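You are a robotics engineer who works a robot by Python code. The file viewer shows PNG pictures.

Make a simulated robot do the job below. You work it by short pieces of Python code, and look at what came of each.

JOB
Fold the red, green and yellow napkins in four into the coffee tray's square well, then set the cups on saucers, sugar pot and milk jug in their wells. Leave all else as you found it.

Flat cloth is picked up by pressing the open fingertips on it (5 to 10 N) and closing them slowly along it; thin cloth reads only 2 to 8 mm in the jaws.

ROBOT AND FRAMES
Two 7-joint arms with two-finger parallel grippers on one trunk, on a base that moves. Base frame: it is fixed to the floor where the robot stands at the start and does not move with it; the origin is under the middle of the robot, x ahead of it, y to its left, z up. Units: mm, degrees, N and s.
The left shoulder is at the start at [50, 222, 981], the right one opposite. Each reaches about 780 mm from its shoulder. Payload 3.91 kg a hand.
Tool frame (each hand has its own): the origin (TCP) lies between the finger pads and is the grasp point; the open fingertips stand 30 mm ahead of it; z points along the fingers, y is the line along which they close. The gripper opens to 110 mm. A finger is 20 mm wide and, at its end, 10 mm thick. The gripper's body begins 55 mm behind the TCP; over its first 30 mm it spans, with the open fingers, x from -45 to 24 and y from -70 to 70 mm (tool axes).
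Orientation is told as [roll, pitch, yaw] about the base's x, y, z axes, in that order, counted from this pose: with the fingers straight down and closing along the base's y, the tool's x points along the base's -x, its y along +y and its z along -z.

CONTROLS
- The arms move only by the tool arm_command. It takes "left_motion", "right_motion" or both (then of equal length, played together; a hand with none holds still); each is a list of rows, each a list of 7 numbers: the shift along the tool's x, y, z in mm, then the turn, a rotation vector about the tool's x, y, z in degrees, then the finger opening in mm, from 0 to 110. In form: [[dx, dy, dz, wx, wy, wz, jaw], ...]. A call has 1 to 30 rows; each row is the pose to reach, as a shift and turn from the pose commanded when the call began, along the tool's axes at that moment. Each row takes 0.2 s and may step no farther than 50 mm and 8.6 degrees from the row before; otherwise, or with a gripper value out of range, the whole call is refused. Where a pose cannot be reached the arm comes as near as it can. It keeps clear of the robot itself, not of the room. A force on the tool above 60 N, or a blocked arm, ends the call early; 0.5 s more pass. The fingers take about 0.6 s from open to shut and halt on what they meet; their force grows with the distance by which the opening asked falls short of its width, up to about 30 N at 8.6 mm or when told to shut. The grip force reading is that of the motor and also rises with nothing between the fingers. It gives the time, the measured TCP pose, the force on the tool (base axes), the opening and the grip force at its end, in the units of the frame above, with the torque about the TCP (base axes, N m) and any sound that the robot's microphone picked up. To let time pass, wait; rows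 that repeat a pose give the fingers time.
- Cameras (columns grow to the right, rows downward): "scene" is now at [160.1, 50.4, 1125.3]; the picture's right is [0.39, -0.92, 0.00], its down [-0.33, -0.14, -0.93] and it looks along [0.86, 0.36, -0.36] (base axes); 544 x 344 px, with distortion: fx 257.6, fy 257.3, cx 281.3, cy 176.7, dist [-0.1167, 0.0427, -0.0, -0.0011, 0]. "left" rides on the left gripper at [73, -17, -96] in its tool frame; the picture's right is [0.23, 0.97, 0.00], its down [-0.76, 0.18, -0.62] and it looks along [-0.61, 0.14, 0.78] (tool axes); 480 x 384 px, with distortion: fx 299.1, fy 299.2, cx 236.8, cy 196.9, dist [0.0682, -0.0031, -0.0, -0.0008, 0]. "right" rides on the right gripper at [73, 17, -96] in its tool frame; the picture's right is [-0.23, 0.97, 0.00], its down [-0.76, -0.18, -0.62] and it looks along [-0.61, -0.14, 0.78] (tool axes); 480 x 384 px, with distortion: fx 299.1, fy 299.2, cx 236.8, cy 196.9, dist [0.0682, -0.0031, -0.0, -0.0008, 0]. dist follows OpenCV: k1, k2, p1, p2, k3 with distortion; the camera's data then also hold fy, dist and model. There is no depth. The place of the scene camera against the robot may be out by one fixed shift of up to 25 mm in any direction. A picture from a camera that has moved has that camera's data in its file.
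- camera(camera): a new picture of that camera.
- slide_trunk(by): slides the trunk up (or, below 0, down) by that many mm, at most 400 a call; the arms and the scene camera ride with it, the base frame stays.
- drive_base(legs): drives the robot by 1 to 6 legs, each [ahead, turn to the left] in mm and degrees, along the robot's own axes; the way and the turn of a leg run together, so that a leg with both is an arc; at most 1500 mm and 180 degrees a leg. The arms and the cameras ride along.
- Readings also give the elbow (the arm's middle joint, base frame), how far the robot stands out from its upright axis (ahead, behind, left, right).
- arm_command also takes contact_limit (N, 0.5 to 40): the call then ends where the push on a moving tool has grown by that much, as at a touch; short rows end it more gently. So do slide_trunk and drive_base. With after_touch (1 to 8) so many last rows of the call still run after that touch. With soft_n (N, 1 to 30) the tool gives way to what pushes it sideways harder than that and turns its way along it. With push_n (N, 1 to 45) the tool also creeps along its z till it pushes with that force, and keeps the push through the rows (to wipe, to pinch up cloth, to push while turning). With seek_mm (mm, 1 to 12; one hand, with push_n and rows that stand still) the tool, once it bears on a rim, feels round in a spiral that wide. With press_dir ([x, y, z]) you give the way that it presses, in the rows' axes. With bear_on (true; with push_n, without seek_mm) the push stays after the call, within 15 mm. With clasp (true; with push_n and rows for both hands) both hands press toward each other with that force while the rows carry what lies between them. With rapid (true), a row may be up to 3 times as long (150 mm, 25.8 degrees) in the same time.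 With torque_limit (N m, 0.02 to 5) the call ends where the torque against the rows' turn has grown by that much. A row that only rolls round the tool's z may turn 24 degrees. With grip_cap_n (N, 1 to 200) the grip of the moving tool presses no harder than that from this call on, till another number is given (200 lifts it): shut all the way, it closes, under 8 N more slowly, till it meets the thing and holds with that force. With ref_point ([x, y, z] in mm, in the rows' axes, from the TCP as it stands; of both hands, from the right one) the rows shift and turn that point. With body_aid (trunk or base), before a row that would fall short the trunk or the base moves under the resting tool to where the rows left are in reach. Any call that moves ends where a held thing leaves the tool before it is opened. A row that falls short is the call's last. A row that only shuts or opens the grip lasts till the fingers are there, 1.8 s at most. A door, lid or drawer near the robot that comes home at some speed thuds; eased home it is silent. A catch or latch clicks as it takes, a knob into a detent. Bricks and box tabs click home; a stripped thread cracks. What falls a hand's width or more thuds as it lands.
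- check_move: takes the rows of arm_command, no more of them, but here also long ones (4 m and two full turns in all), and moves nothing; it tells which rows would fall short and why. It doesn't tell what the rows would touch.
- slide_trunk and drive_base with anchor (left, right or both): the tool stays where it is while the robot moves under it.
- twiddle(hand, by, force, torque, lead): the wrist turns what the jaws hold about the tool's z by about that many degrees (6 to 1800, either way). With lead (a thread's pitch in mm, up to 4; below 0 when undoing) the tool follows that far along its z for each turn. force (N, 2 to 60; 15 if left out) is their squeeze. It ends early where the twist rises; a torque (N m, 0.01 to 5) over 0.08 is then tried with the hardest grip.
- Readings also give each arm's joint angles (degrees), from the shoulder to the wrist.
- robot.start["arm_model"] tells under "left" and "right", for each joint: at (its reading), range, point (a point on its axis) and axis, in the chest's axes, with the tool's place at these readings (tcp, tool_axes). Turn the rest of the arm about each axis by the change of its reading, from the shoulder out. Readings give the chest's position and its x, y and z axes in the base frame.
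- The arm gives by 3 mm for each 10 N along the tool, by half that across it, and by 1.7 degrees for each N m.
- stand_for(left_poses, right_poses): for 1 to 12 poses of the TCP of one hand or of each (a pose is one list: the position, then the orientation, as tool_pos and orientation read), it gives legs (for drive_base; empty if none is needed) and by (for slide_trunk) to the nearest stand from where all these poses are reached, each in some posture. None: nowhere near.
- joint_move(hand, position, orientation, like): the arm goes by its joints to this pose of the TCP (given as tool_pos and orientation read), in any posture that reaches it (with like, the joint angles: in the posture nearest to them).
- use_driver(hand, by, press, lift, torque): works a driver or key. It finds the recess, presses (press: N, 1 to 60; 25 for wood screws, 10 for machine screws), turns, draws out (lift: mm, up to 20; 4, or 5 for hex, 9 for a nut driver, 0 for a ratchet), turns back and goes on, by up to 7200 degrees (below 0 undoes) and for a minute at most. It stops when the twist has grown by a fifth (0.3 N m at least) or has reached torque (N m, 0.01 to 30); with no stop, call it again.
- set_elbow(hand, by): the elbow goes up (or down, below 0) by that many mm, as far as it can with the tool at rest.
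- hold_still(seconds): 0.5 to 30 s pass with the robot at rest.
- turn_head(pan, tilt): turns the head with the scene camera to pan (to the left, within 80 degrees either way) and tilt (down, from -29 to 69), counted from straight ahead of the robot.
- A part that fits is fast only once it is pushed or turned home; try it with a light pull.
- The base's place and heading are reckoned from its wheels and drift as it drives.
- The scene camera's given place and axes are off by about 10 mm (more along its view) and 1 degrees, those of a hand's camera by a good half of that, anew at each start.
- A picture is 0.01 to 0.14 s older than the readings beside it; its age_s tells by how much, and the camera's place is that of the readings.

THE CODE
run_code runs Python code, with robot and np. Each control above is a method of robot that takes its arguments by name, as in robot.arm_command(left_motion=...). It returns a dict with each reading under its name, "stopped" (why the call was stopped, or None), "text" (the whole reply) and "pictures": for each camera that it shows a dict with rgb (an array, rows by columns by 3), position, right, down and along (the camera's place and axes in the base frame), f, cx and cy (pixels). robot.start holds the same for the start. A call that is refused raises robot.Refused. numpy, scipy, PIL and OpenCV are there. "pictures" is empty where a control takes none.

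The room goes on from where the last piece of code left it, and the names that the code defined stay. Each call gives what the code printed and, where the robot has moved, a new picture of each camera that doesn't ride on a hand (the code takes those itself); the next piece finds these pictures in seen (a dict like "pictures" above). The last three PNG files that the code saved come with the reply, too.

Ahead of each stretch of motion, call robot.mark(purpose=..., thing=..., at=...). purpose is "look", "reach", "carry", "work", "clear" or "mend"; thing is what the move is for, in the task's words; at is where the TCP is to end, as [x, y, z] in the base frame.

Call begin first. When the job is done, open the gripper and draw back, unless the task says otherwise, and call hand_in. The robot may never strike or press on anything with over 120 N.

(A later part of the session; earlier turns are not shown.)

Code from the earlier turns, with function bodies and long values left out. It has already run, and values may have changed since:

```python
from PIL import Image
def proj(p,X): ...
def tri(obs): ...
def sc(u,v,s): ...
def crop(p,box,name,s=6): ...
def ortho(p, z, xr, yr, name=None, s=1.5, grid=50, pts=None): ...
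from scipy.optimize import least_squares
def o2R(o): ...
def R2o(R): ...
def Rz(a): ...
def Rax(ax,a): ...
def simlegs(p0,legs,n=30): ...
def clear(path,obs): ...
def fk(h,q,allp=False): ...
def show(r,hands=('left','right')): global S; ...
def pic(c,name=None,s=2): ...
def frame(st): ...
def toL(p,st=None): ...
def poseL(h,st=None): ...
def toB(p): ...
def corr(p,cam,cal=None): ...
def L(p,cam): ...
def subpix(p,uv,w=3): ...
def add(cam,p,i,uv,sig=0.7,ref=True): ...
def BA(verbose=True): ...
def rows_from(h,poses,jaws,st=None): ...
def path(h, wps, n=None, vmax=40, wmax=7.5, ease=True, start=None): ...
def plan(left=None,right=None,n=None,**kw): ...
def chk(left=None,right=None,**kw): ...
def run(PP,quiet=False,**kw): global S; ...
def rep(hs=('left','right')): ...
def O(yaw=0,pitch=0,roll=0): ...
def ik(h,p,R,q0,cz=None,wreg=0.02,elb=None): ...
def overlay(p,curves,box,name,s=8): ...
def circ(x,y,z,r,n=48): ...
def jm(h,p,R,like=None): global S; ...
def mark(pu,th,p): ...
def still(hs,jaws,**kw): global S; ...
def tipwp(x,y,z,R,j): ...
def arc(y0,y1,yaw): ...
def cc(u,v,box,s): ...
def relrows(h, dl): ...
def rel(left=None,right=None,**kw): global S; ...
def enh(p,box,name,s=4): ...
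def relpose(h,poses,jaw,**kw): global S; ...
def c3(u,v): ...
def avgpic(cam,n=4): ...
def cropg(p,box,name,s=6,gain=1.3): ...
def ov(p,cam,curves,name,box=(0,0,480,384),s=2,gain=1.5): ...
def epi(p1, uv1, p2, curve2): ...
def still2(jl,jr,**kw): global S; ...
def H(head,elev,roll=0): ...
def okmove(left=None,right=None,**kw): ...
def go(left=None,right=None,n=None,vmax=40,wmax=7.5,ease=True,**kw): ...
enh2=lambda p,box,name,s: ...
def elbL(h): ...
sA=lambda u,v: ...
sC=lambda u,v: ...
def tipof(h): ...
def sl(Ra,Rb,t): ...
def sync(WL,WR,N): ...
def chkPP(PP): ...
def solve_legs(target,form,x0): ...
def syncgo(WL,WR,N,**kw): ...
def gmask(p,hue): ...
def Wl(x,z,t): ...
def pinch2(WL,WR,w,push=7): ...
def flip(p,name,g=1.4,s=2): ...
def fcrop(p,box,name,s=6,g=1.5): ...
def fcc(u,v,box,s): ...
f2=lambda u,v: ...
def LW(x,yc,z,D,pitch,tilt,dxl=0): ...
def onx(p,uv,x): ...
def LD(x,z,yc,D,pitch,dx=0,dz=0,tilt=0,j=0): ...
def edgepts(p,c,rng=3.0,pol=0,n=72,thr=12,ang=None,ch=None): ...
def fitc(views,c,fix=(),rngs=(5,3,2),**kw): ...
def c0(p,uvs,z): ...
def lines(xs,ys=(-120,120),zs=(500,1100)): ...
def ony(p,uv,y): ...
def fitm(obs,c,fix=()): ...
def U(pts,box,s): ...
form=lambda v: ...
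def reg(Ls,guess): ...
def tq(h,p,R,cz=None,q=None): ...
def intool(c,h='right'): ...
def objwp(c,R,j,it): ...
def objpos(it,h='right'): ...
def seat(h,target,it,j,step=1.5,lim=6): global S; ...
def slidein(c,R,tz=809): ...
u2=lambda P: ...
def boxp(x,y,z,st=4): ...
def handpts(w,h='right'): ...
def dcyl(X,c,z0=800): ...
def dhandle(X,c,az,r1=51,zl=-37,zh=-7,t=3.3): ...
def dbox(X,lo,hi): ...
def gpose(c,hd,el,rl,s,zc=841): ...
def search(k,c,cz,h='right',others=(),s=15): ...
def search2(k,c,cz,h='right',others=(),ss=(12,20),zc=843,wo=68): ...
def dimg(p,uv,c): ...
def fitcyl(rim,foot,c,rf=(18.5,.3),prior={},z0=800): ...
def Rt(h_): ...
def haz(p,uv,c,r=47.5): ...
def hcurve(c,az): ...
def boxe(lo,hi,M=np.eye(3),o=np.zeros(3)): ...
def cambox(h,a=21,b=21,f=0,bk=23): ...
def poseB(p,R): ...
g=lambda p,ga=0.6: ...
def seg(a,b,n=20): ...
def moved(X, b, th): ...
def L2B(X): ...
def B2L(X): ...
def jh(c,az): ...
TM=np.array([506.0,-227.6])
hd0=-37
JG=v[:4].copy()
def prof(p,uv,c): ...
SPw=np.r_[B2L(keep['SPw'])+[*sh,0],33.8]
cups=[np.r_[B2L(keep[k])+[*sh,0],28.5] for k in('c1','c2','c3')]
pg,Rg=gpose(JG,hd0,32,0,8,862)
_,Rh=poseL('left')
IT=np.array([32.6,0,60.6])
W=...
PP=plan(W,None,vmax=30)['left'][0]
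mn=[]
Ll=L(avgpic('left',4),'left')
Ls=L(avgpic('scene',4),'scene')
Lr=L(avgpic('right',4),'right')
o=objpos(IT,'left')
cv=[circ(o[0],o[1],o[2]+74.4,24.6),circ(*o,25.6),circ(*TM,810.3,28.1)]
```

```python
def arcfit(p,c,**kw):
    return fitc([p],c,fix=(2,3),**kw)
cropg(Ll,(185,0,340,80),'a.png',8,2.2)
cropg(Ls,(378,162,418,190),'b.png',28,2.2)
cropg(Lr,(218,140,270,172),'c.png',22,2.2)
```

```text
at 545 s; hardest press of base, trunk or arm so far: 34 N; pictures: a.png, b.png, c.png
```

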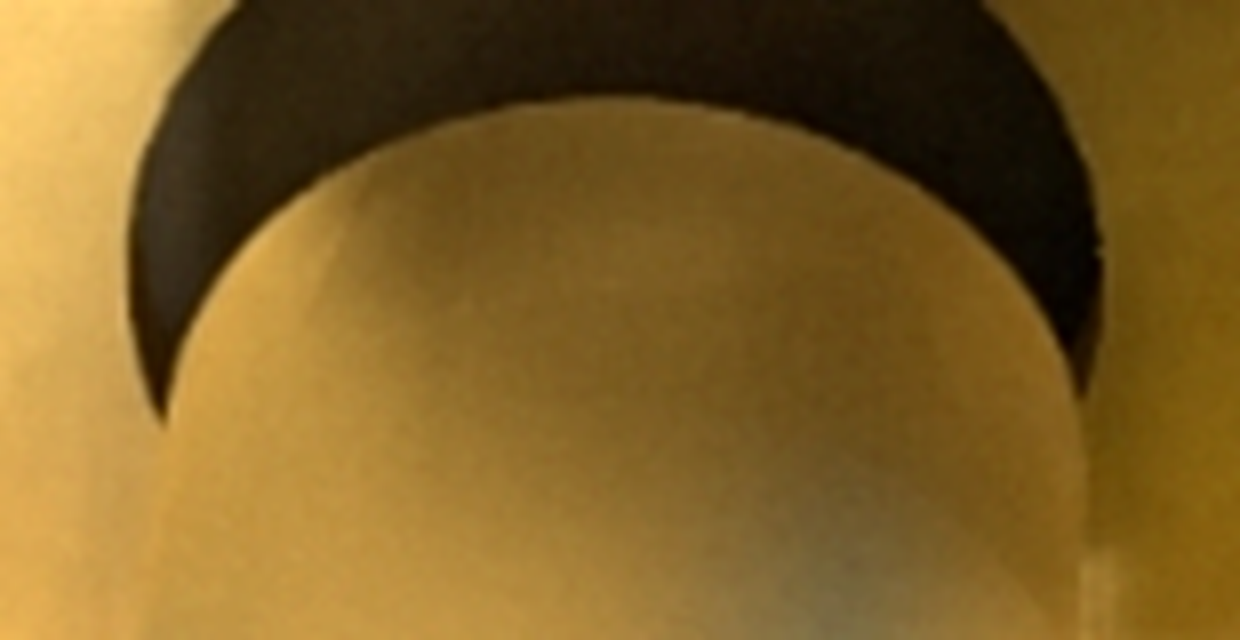

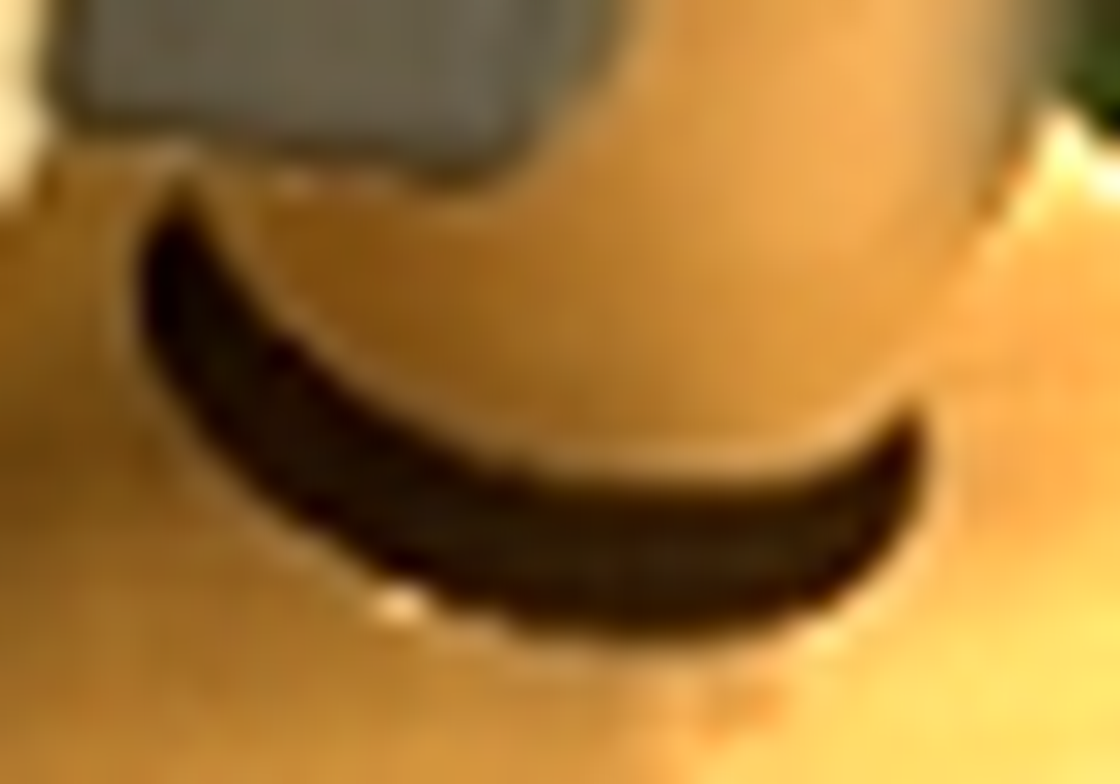

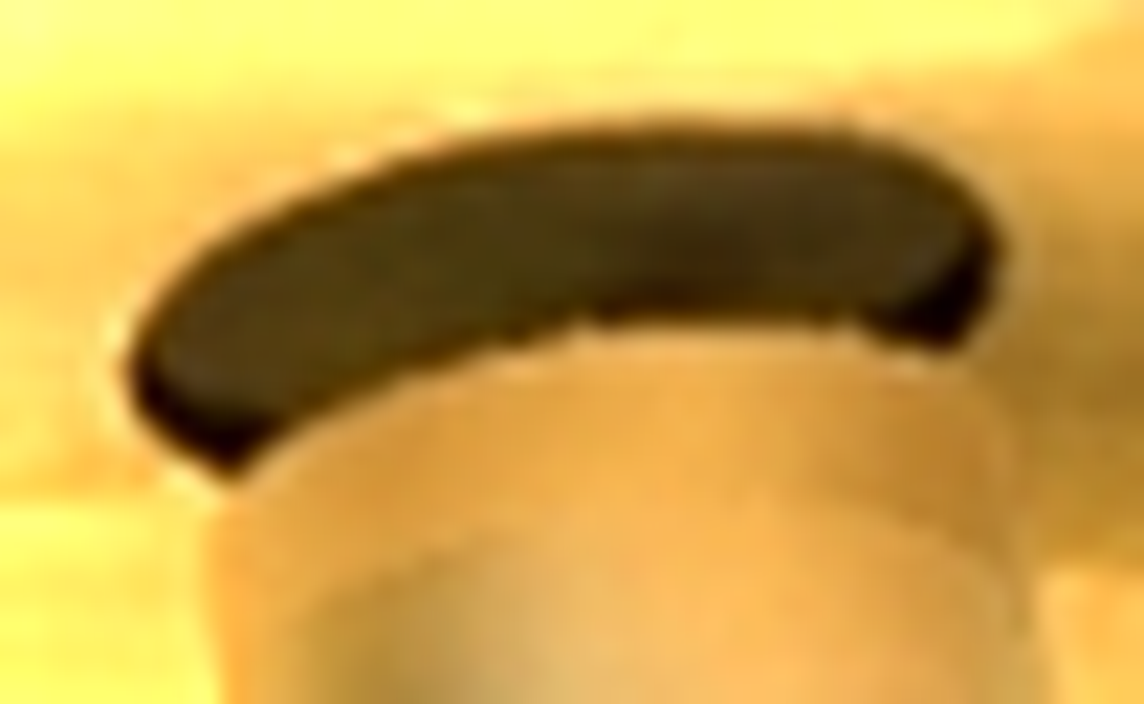

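```python
VW=[(Ll,U([(160,415),(135,330),(127,260),(138,180),(172,90),(238,3),(985,3),(1045,80),(1090,180),(1104,260),(1098,330),(1085,395)],(185,0,340,80),8),
        U([(168,410),(190,325),(250,235),(340,168),(450,120),(610,95),(760,118),(880,162),(980,235),(1050,320),(1078,395)],(185,0,340,80),8)),
    (Ls,U([(150,210),(133,280),(150,365),(215,465),(320,552),(440,610),(560,640),(680,645),(800,620),(890,555),(930,470)],(378,162,418,190),28),
        U([(200,200),(250,290),(350,390),(460,448),(580,478),(700,486),(810,472),(880,432)],(378,162,418,190),28)),
    (Lr,U([(215,472),(150,425),(122,370),(150,310),(230,235),(370,168),(520,130),(690,117),(850,128),(950,170),(1005,245),(985,315)],(218,140,270,172),22),
        U([(250,470),(320,420),(430,372),(560,335),(700,320),(840,328),(940,352)],(218,140,270,172),22))]
def f(v):
    r=[]
    for k,(p,w,ft) in enumerate(VW):
        c=v[5+2*k:7+2*k]
        r+=dimg(p,w,[c[0],c[1],810.3,v[4]]);r+=dimg(p,ft,[c[0]+v[0],c[1]+v[1],v[2],v[3]])
    r+=[(v[3]-25.6)*.5,(v[4]-28.1)*.5,(v[2]-822.3)*.2]
    return np.array(r)
s=least_squares(f,[1,0.1,822,25.6,28.1,*TM,*TM,*TM],diff_step=1e-5,x_scale=1);print(s.x.round(2),np.sqrt((s.fun**2).mean()))
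off=s.x[:2]
```

```text
[   1.     1.4  822.5   26.2   28.4  507.2 -230.6  506.1 -227.3  506.1 -227.5] 0.15569148606875077
at 545 s; hardest press of base, trunk or arm so far: 34 N; pictures: none, as the robot has not moved
```

```python
o=objpos(IT,'left')
seat('left',[o[0]-off[0],o[1]-off[1],802.5],IT,37,step=1.8,lim=7)
Ll=L(avgpic('left',3),'left');Lr=L(avgpic('right',3),'right');Ls=L(avgpic('scene',3),'scene')
cropg(Ll,(100,0,380,320),'a.png',3,1.8);cropg(Lr,(205,130,335,225),'b.png',8,1.4);cropg(Ls,(330,130,440,210),'c.png',9,1.5)
```

```text
t 547.5 stopped: None chestz 1066.2 ["left joints allow a turn about the tool's z of: [200.0, -150.0]", 'hardest press of base, trunk or arm so far: 34 N', 'stops so far: 1']
  left [ 503.7 -226.2  873.9] [  0.5 -32.3 -48. ] F [0.6 1.  4.6] w 47.9 g 30.0 q [ 87 -17 -93  55  73 -58  29]
obj [ 507.3 -229.4  805.3]
at 548 s; hardest press of base, trunk or arm so far: 34 N; pictures: scene, a.png, b.png, c.png
```

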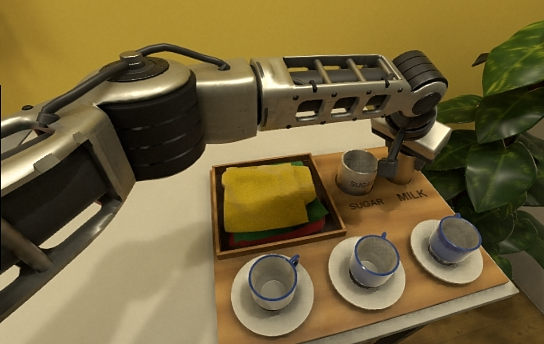

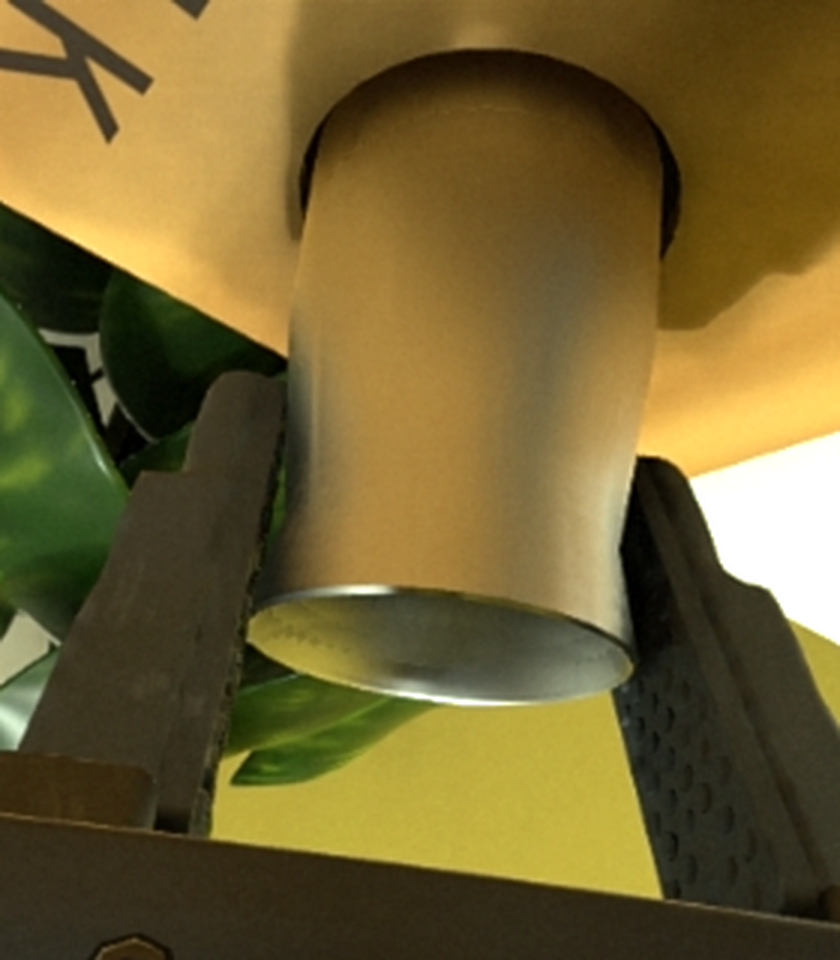

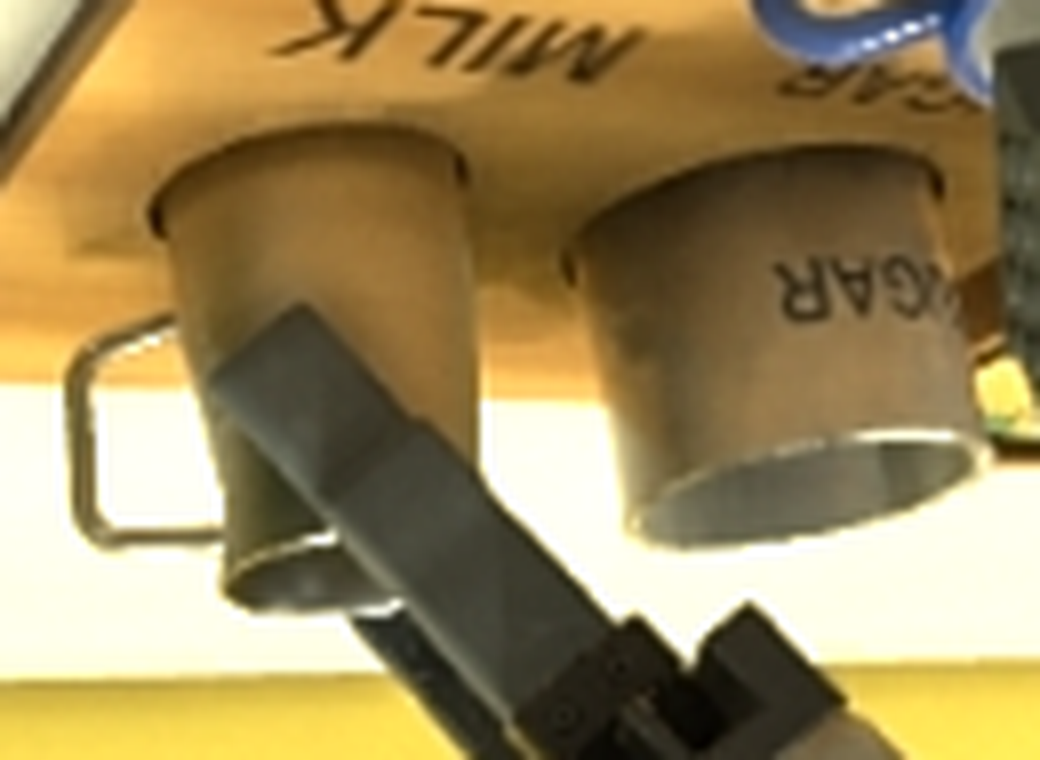

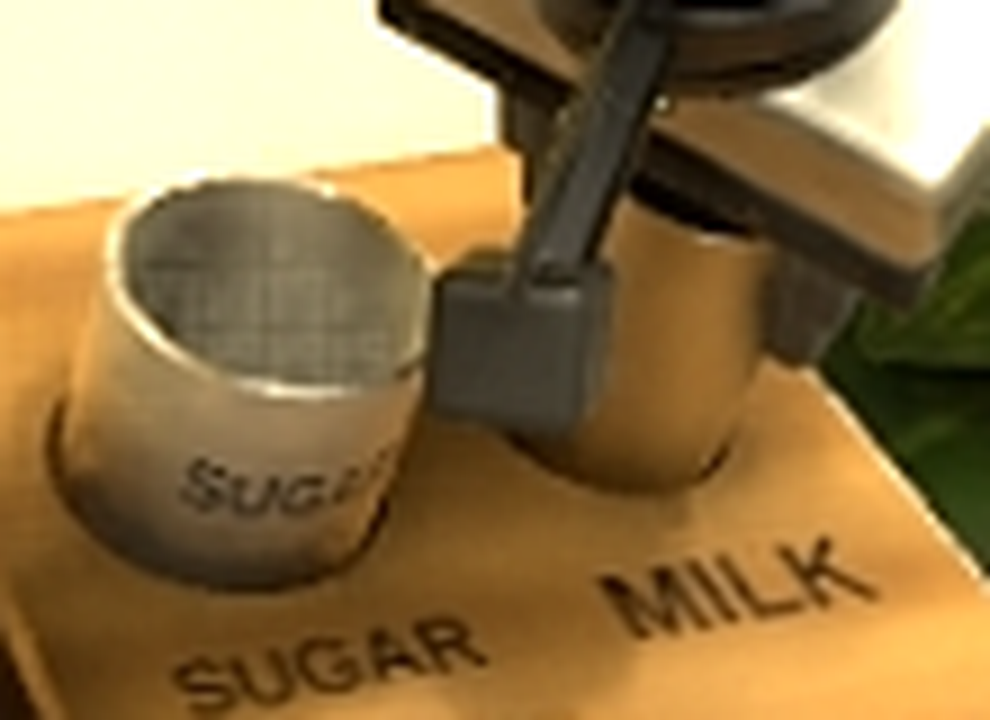

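```python
p,R=poseL('left')
PKL=np.array([400,250,970.])
mark('clear','milk jug',PKL)
still(['left'],[56,66,66])
W=[(p-32*R[:,2],R,66),(p-66*R[:,2],R,66),(np.array([455,-110,960.]),H(-48,28),66),(PKL,H(-50,14),66)]
go(left=W,vmax=32)
Ls=L(avgpic('scene',6),'scene');Ll=L(avgpic('left',4),'left');Lr=L(avgpic('right',4),'right')
cropg(Ls,(195,130,520,344),'a.png',4,1.2)
Image.fromarray(Ll['rgb']).rotate(180).resize((1200,960),Image.LANCZOS).save('b.png')
Image.fromarray(Lr['rgb']).rotate(180).resize((1200,960),Image.LANCZOS).save('c.png')
```

```text
t 549.1 stopped: None chestz 1066.1 ["left joints allow a turn about the tool's z of: [200.0, -150.0]", 'hardest press of base, trunk or arm so far: 34 N', 'stops so far: 1']
  left [ 503.3 -226.1  873.9] [  0.5 -32.1 -48.1] F [-0.1  0.1 -0.7] w 66.1 g 0.0 q [ 87 -17 -93  55  73 -58  29]
t 553.3 stopped: None chestz 1066.8 ["left joints allow a turn about the tool's z of: [170.0, -170.0]", 'hardest press of base, trunk or arm so far: 34 N', 'stops so far: 1']
  left [399.2 251.1 967. ] [ -0.3 -14.2 -49.6] F [-0.1 -1.8 -0.6] w 66.1 g 0.0 q [ 96  68 -80 118 100 -88   1]
at 553 s; hardest press of base, trunk or arm so far: 34 N; pictures: scene, a.png, b.png, c.png
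```

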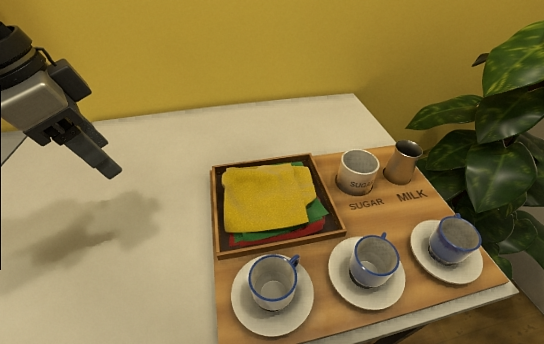

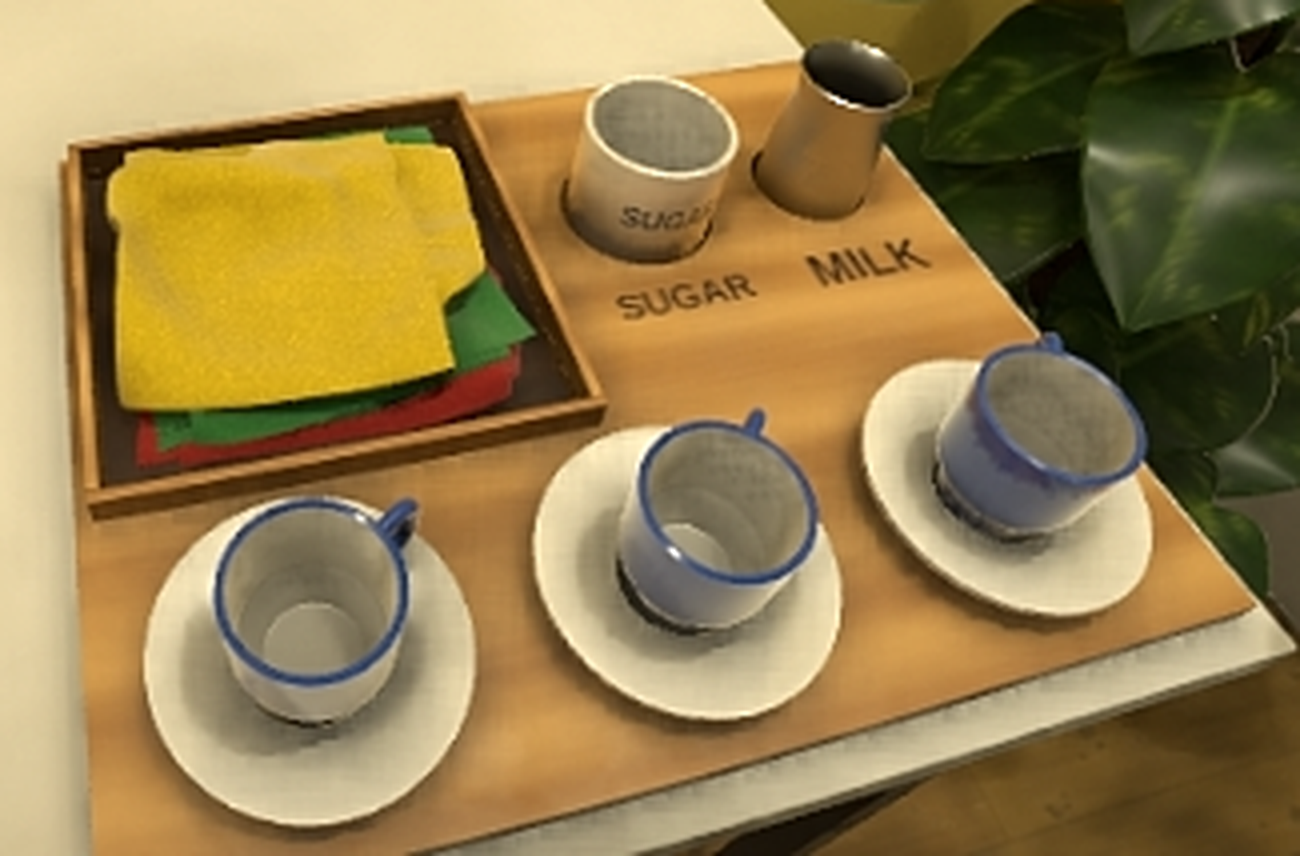

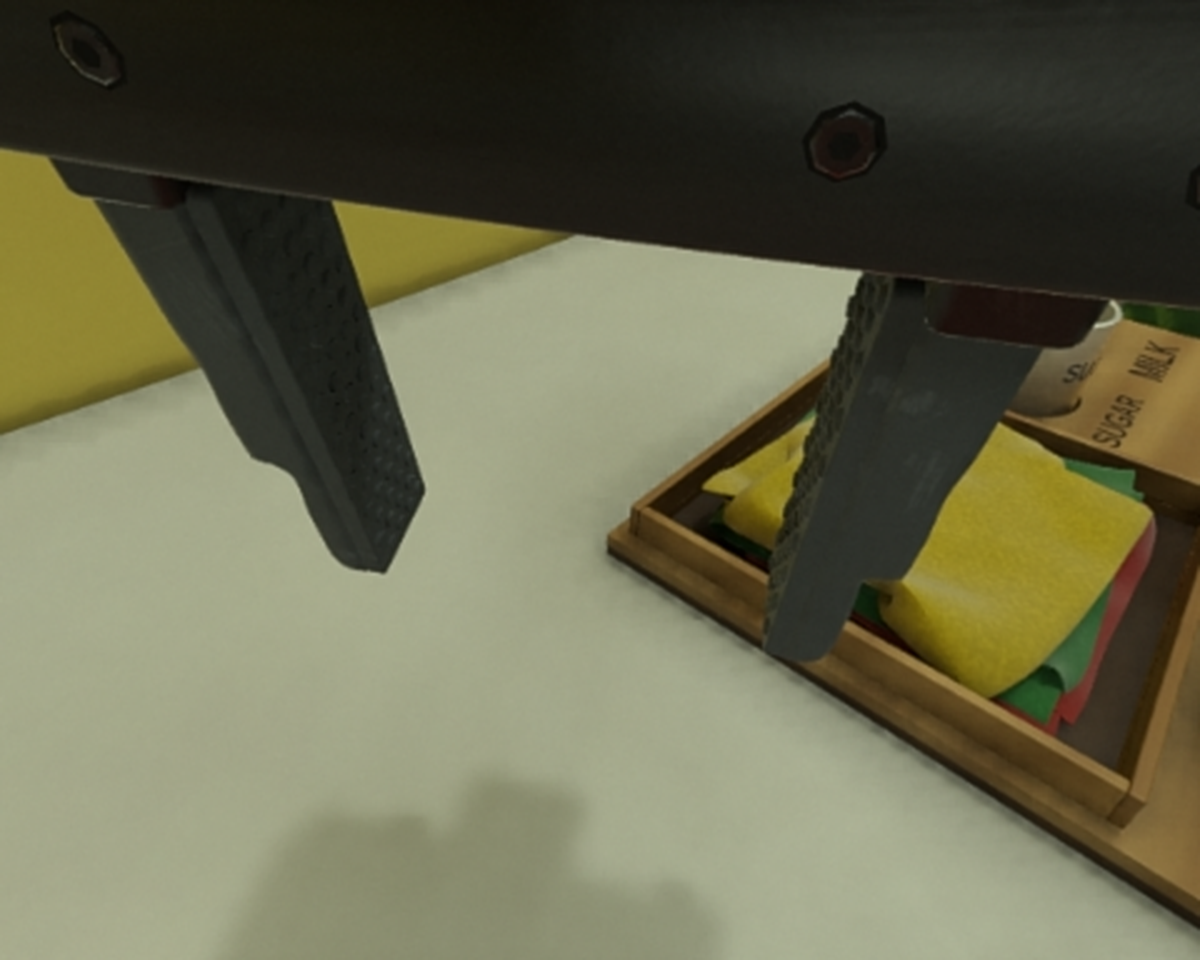

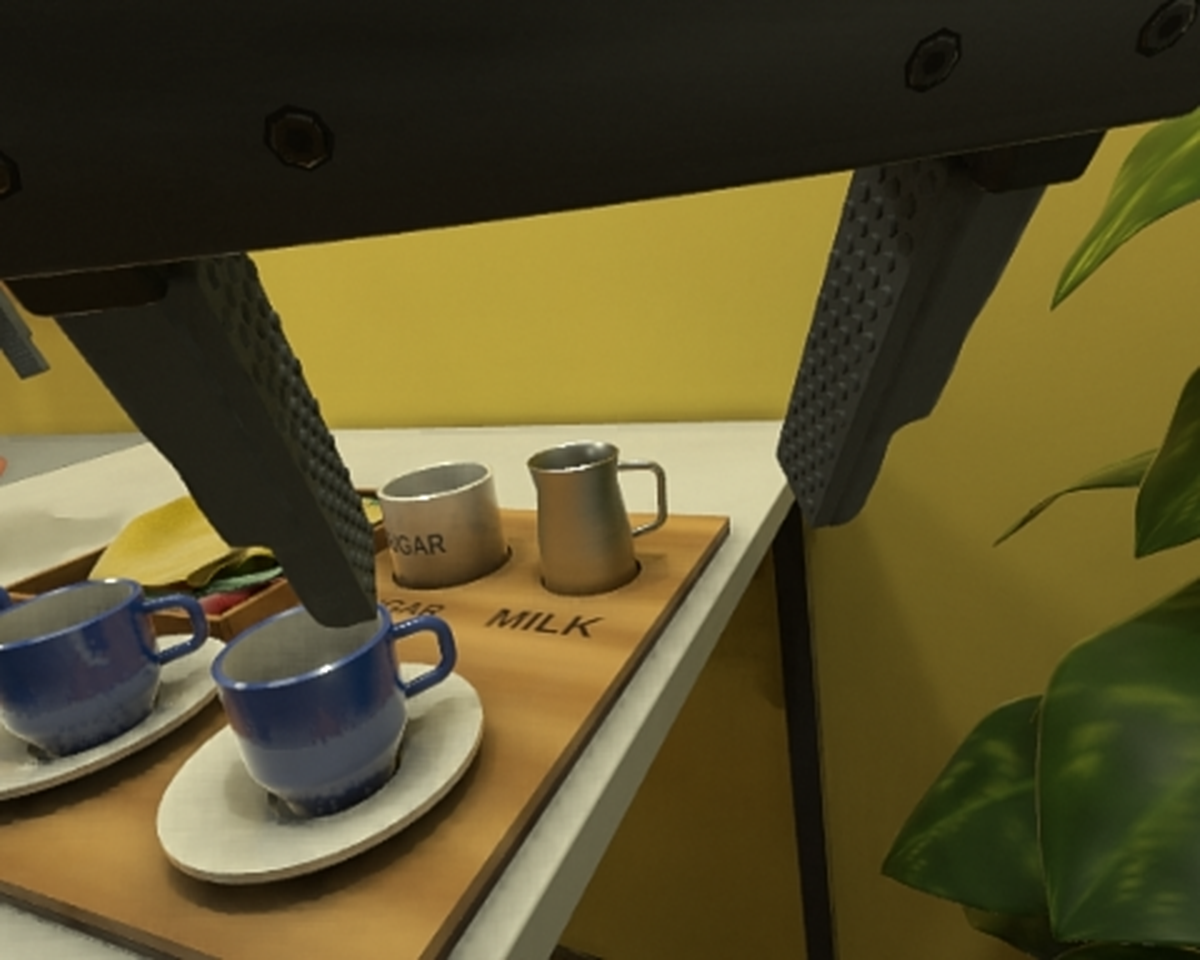

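```python
cv=[circ(*c) for c in cups]+[circ(*SPw),circ(*TM,879.8,24.6)]
overlay(Ls,cv,(195,130,520,344),'a.png',4)
overlay(Lr,cv,(200,20,480,220),'b.png',4)
cropg(Ls,(205,148,350,262),'c.png',9,1.15)
```

```text
(p, z, xr, yr, name=None, s=1.5, grid=50, pts=None)
at 553 s; hardest press of base, trunk or arm so far: 34 N; pictures: a.png, b.png, c.png
```

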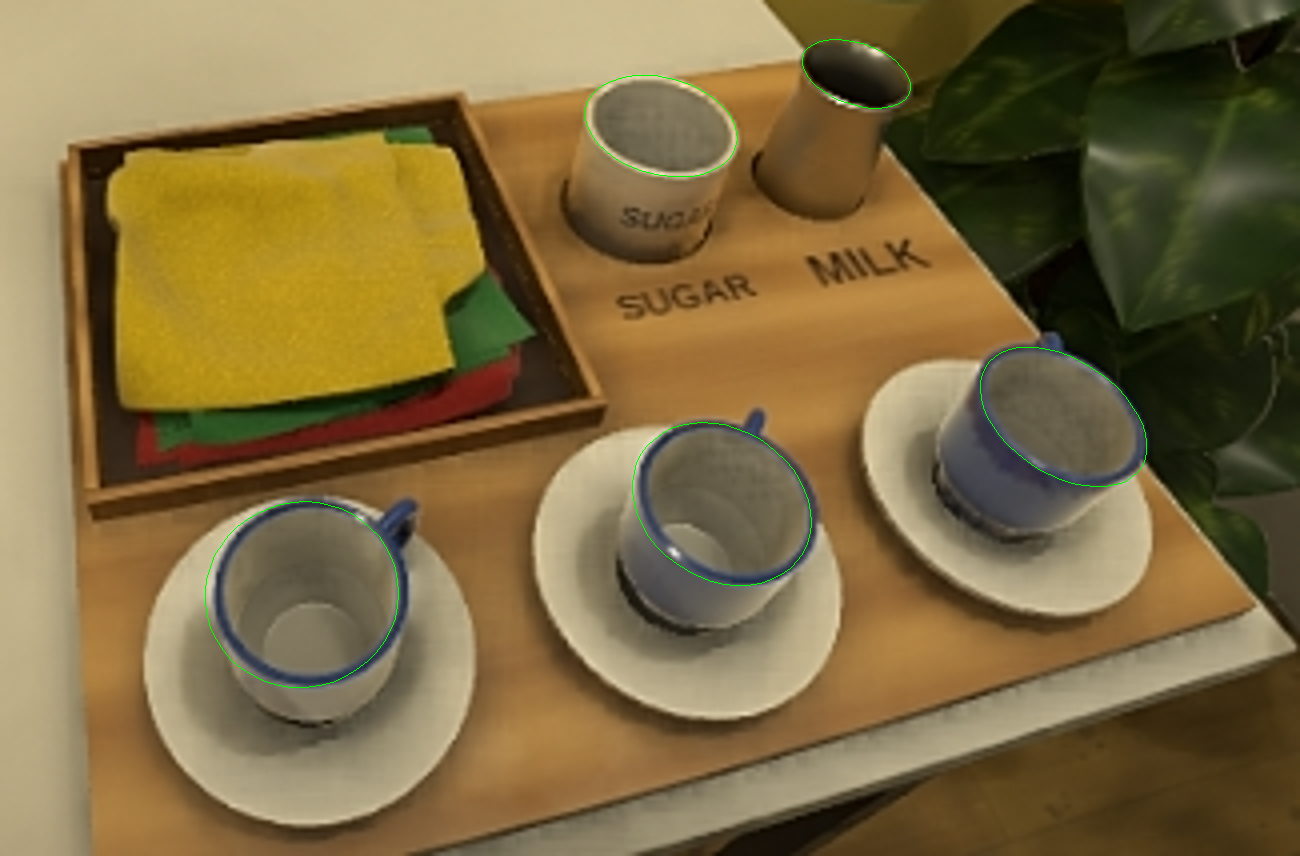

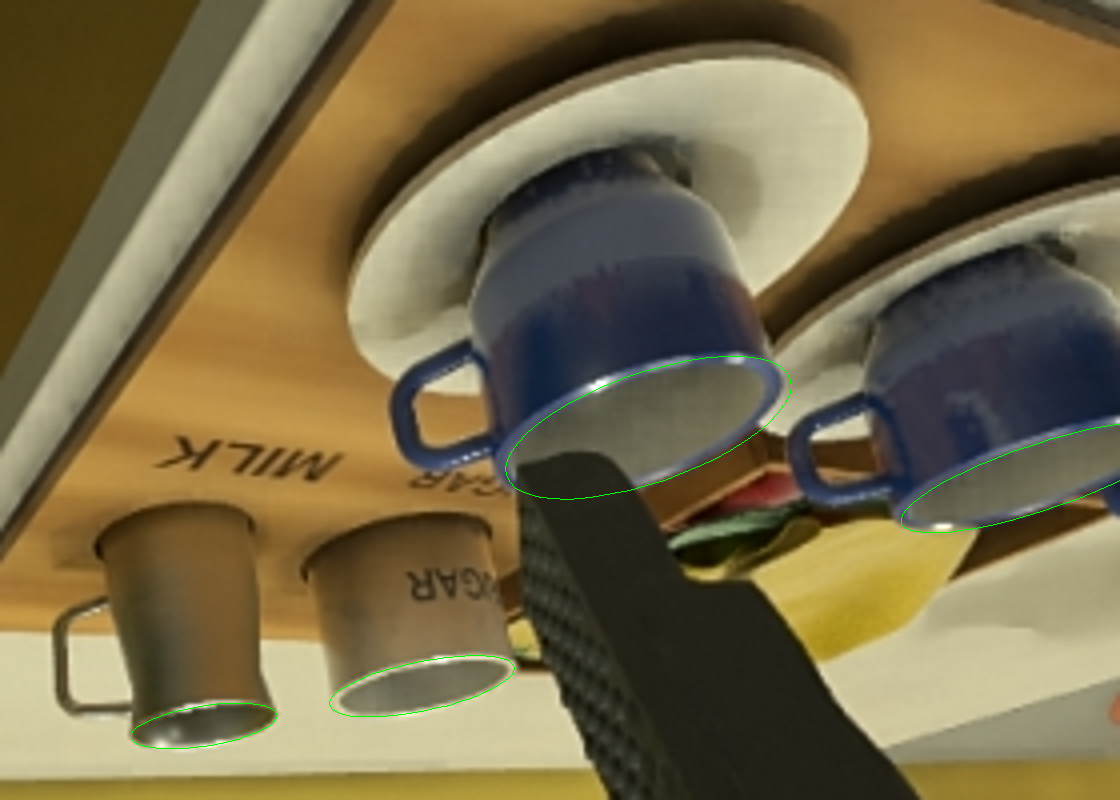

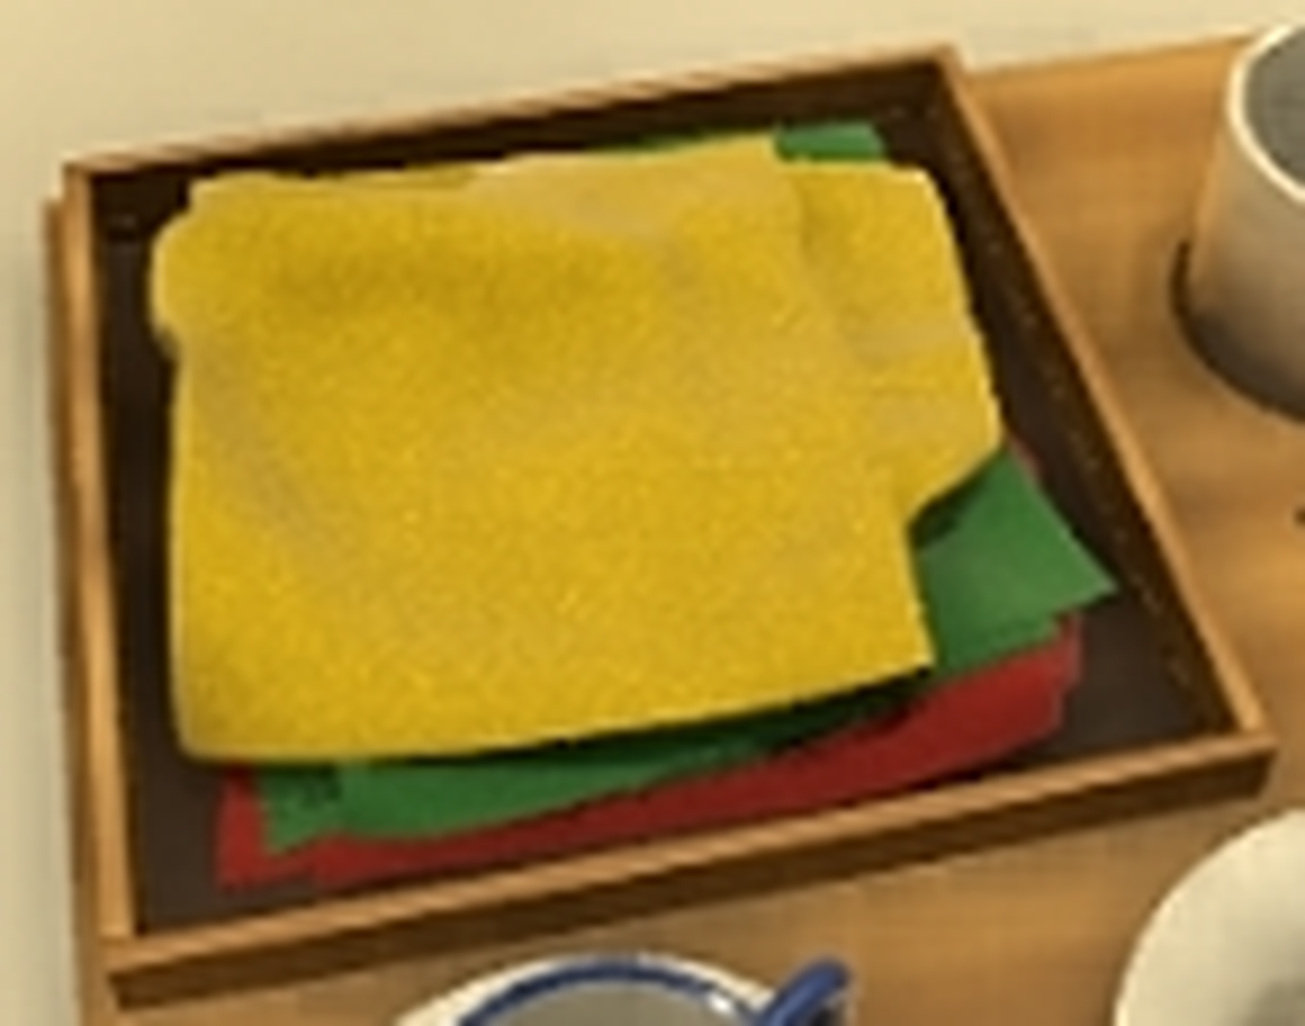

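Request:
hand_in()

```text
Handed in.
```

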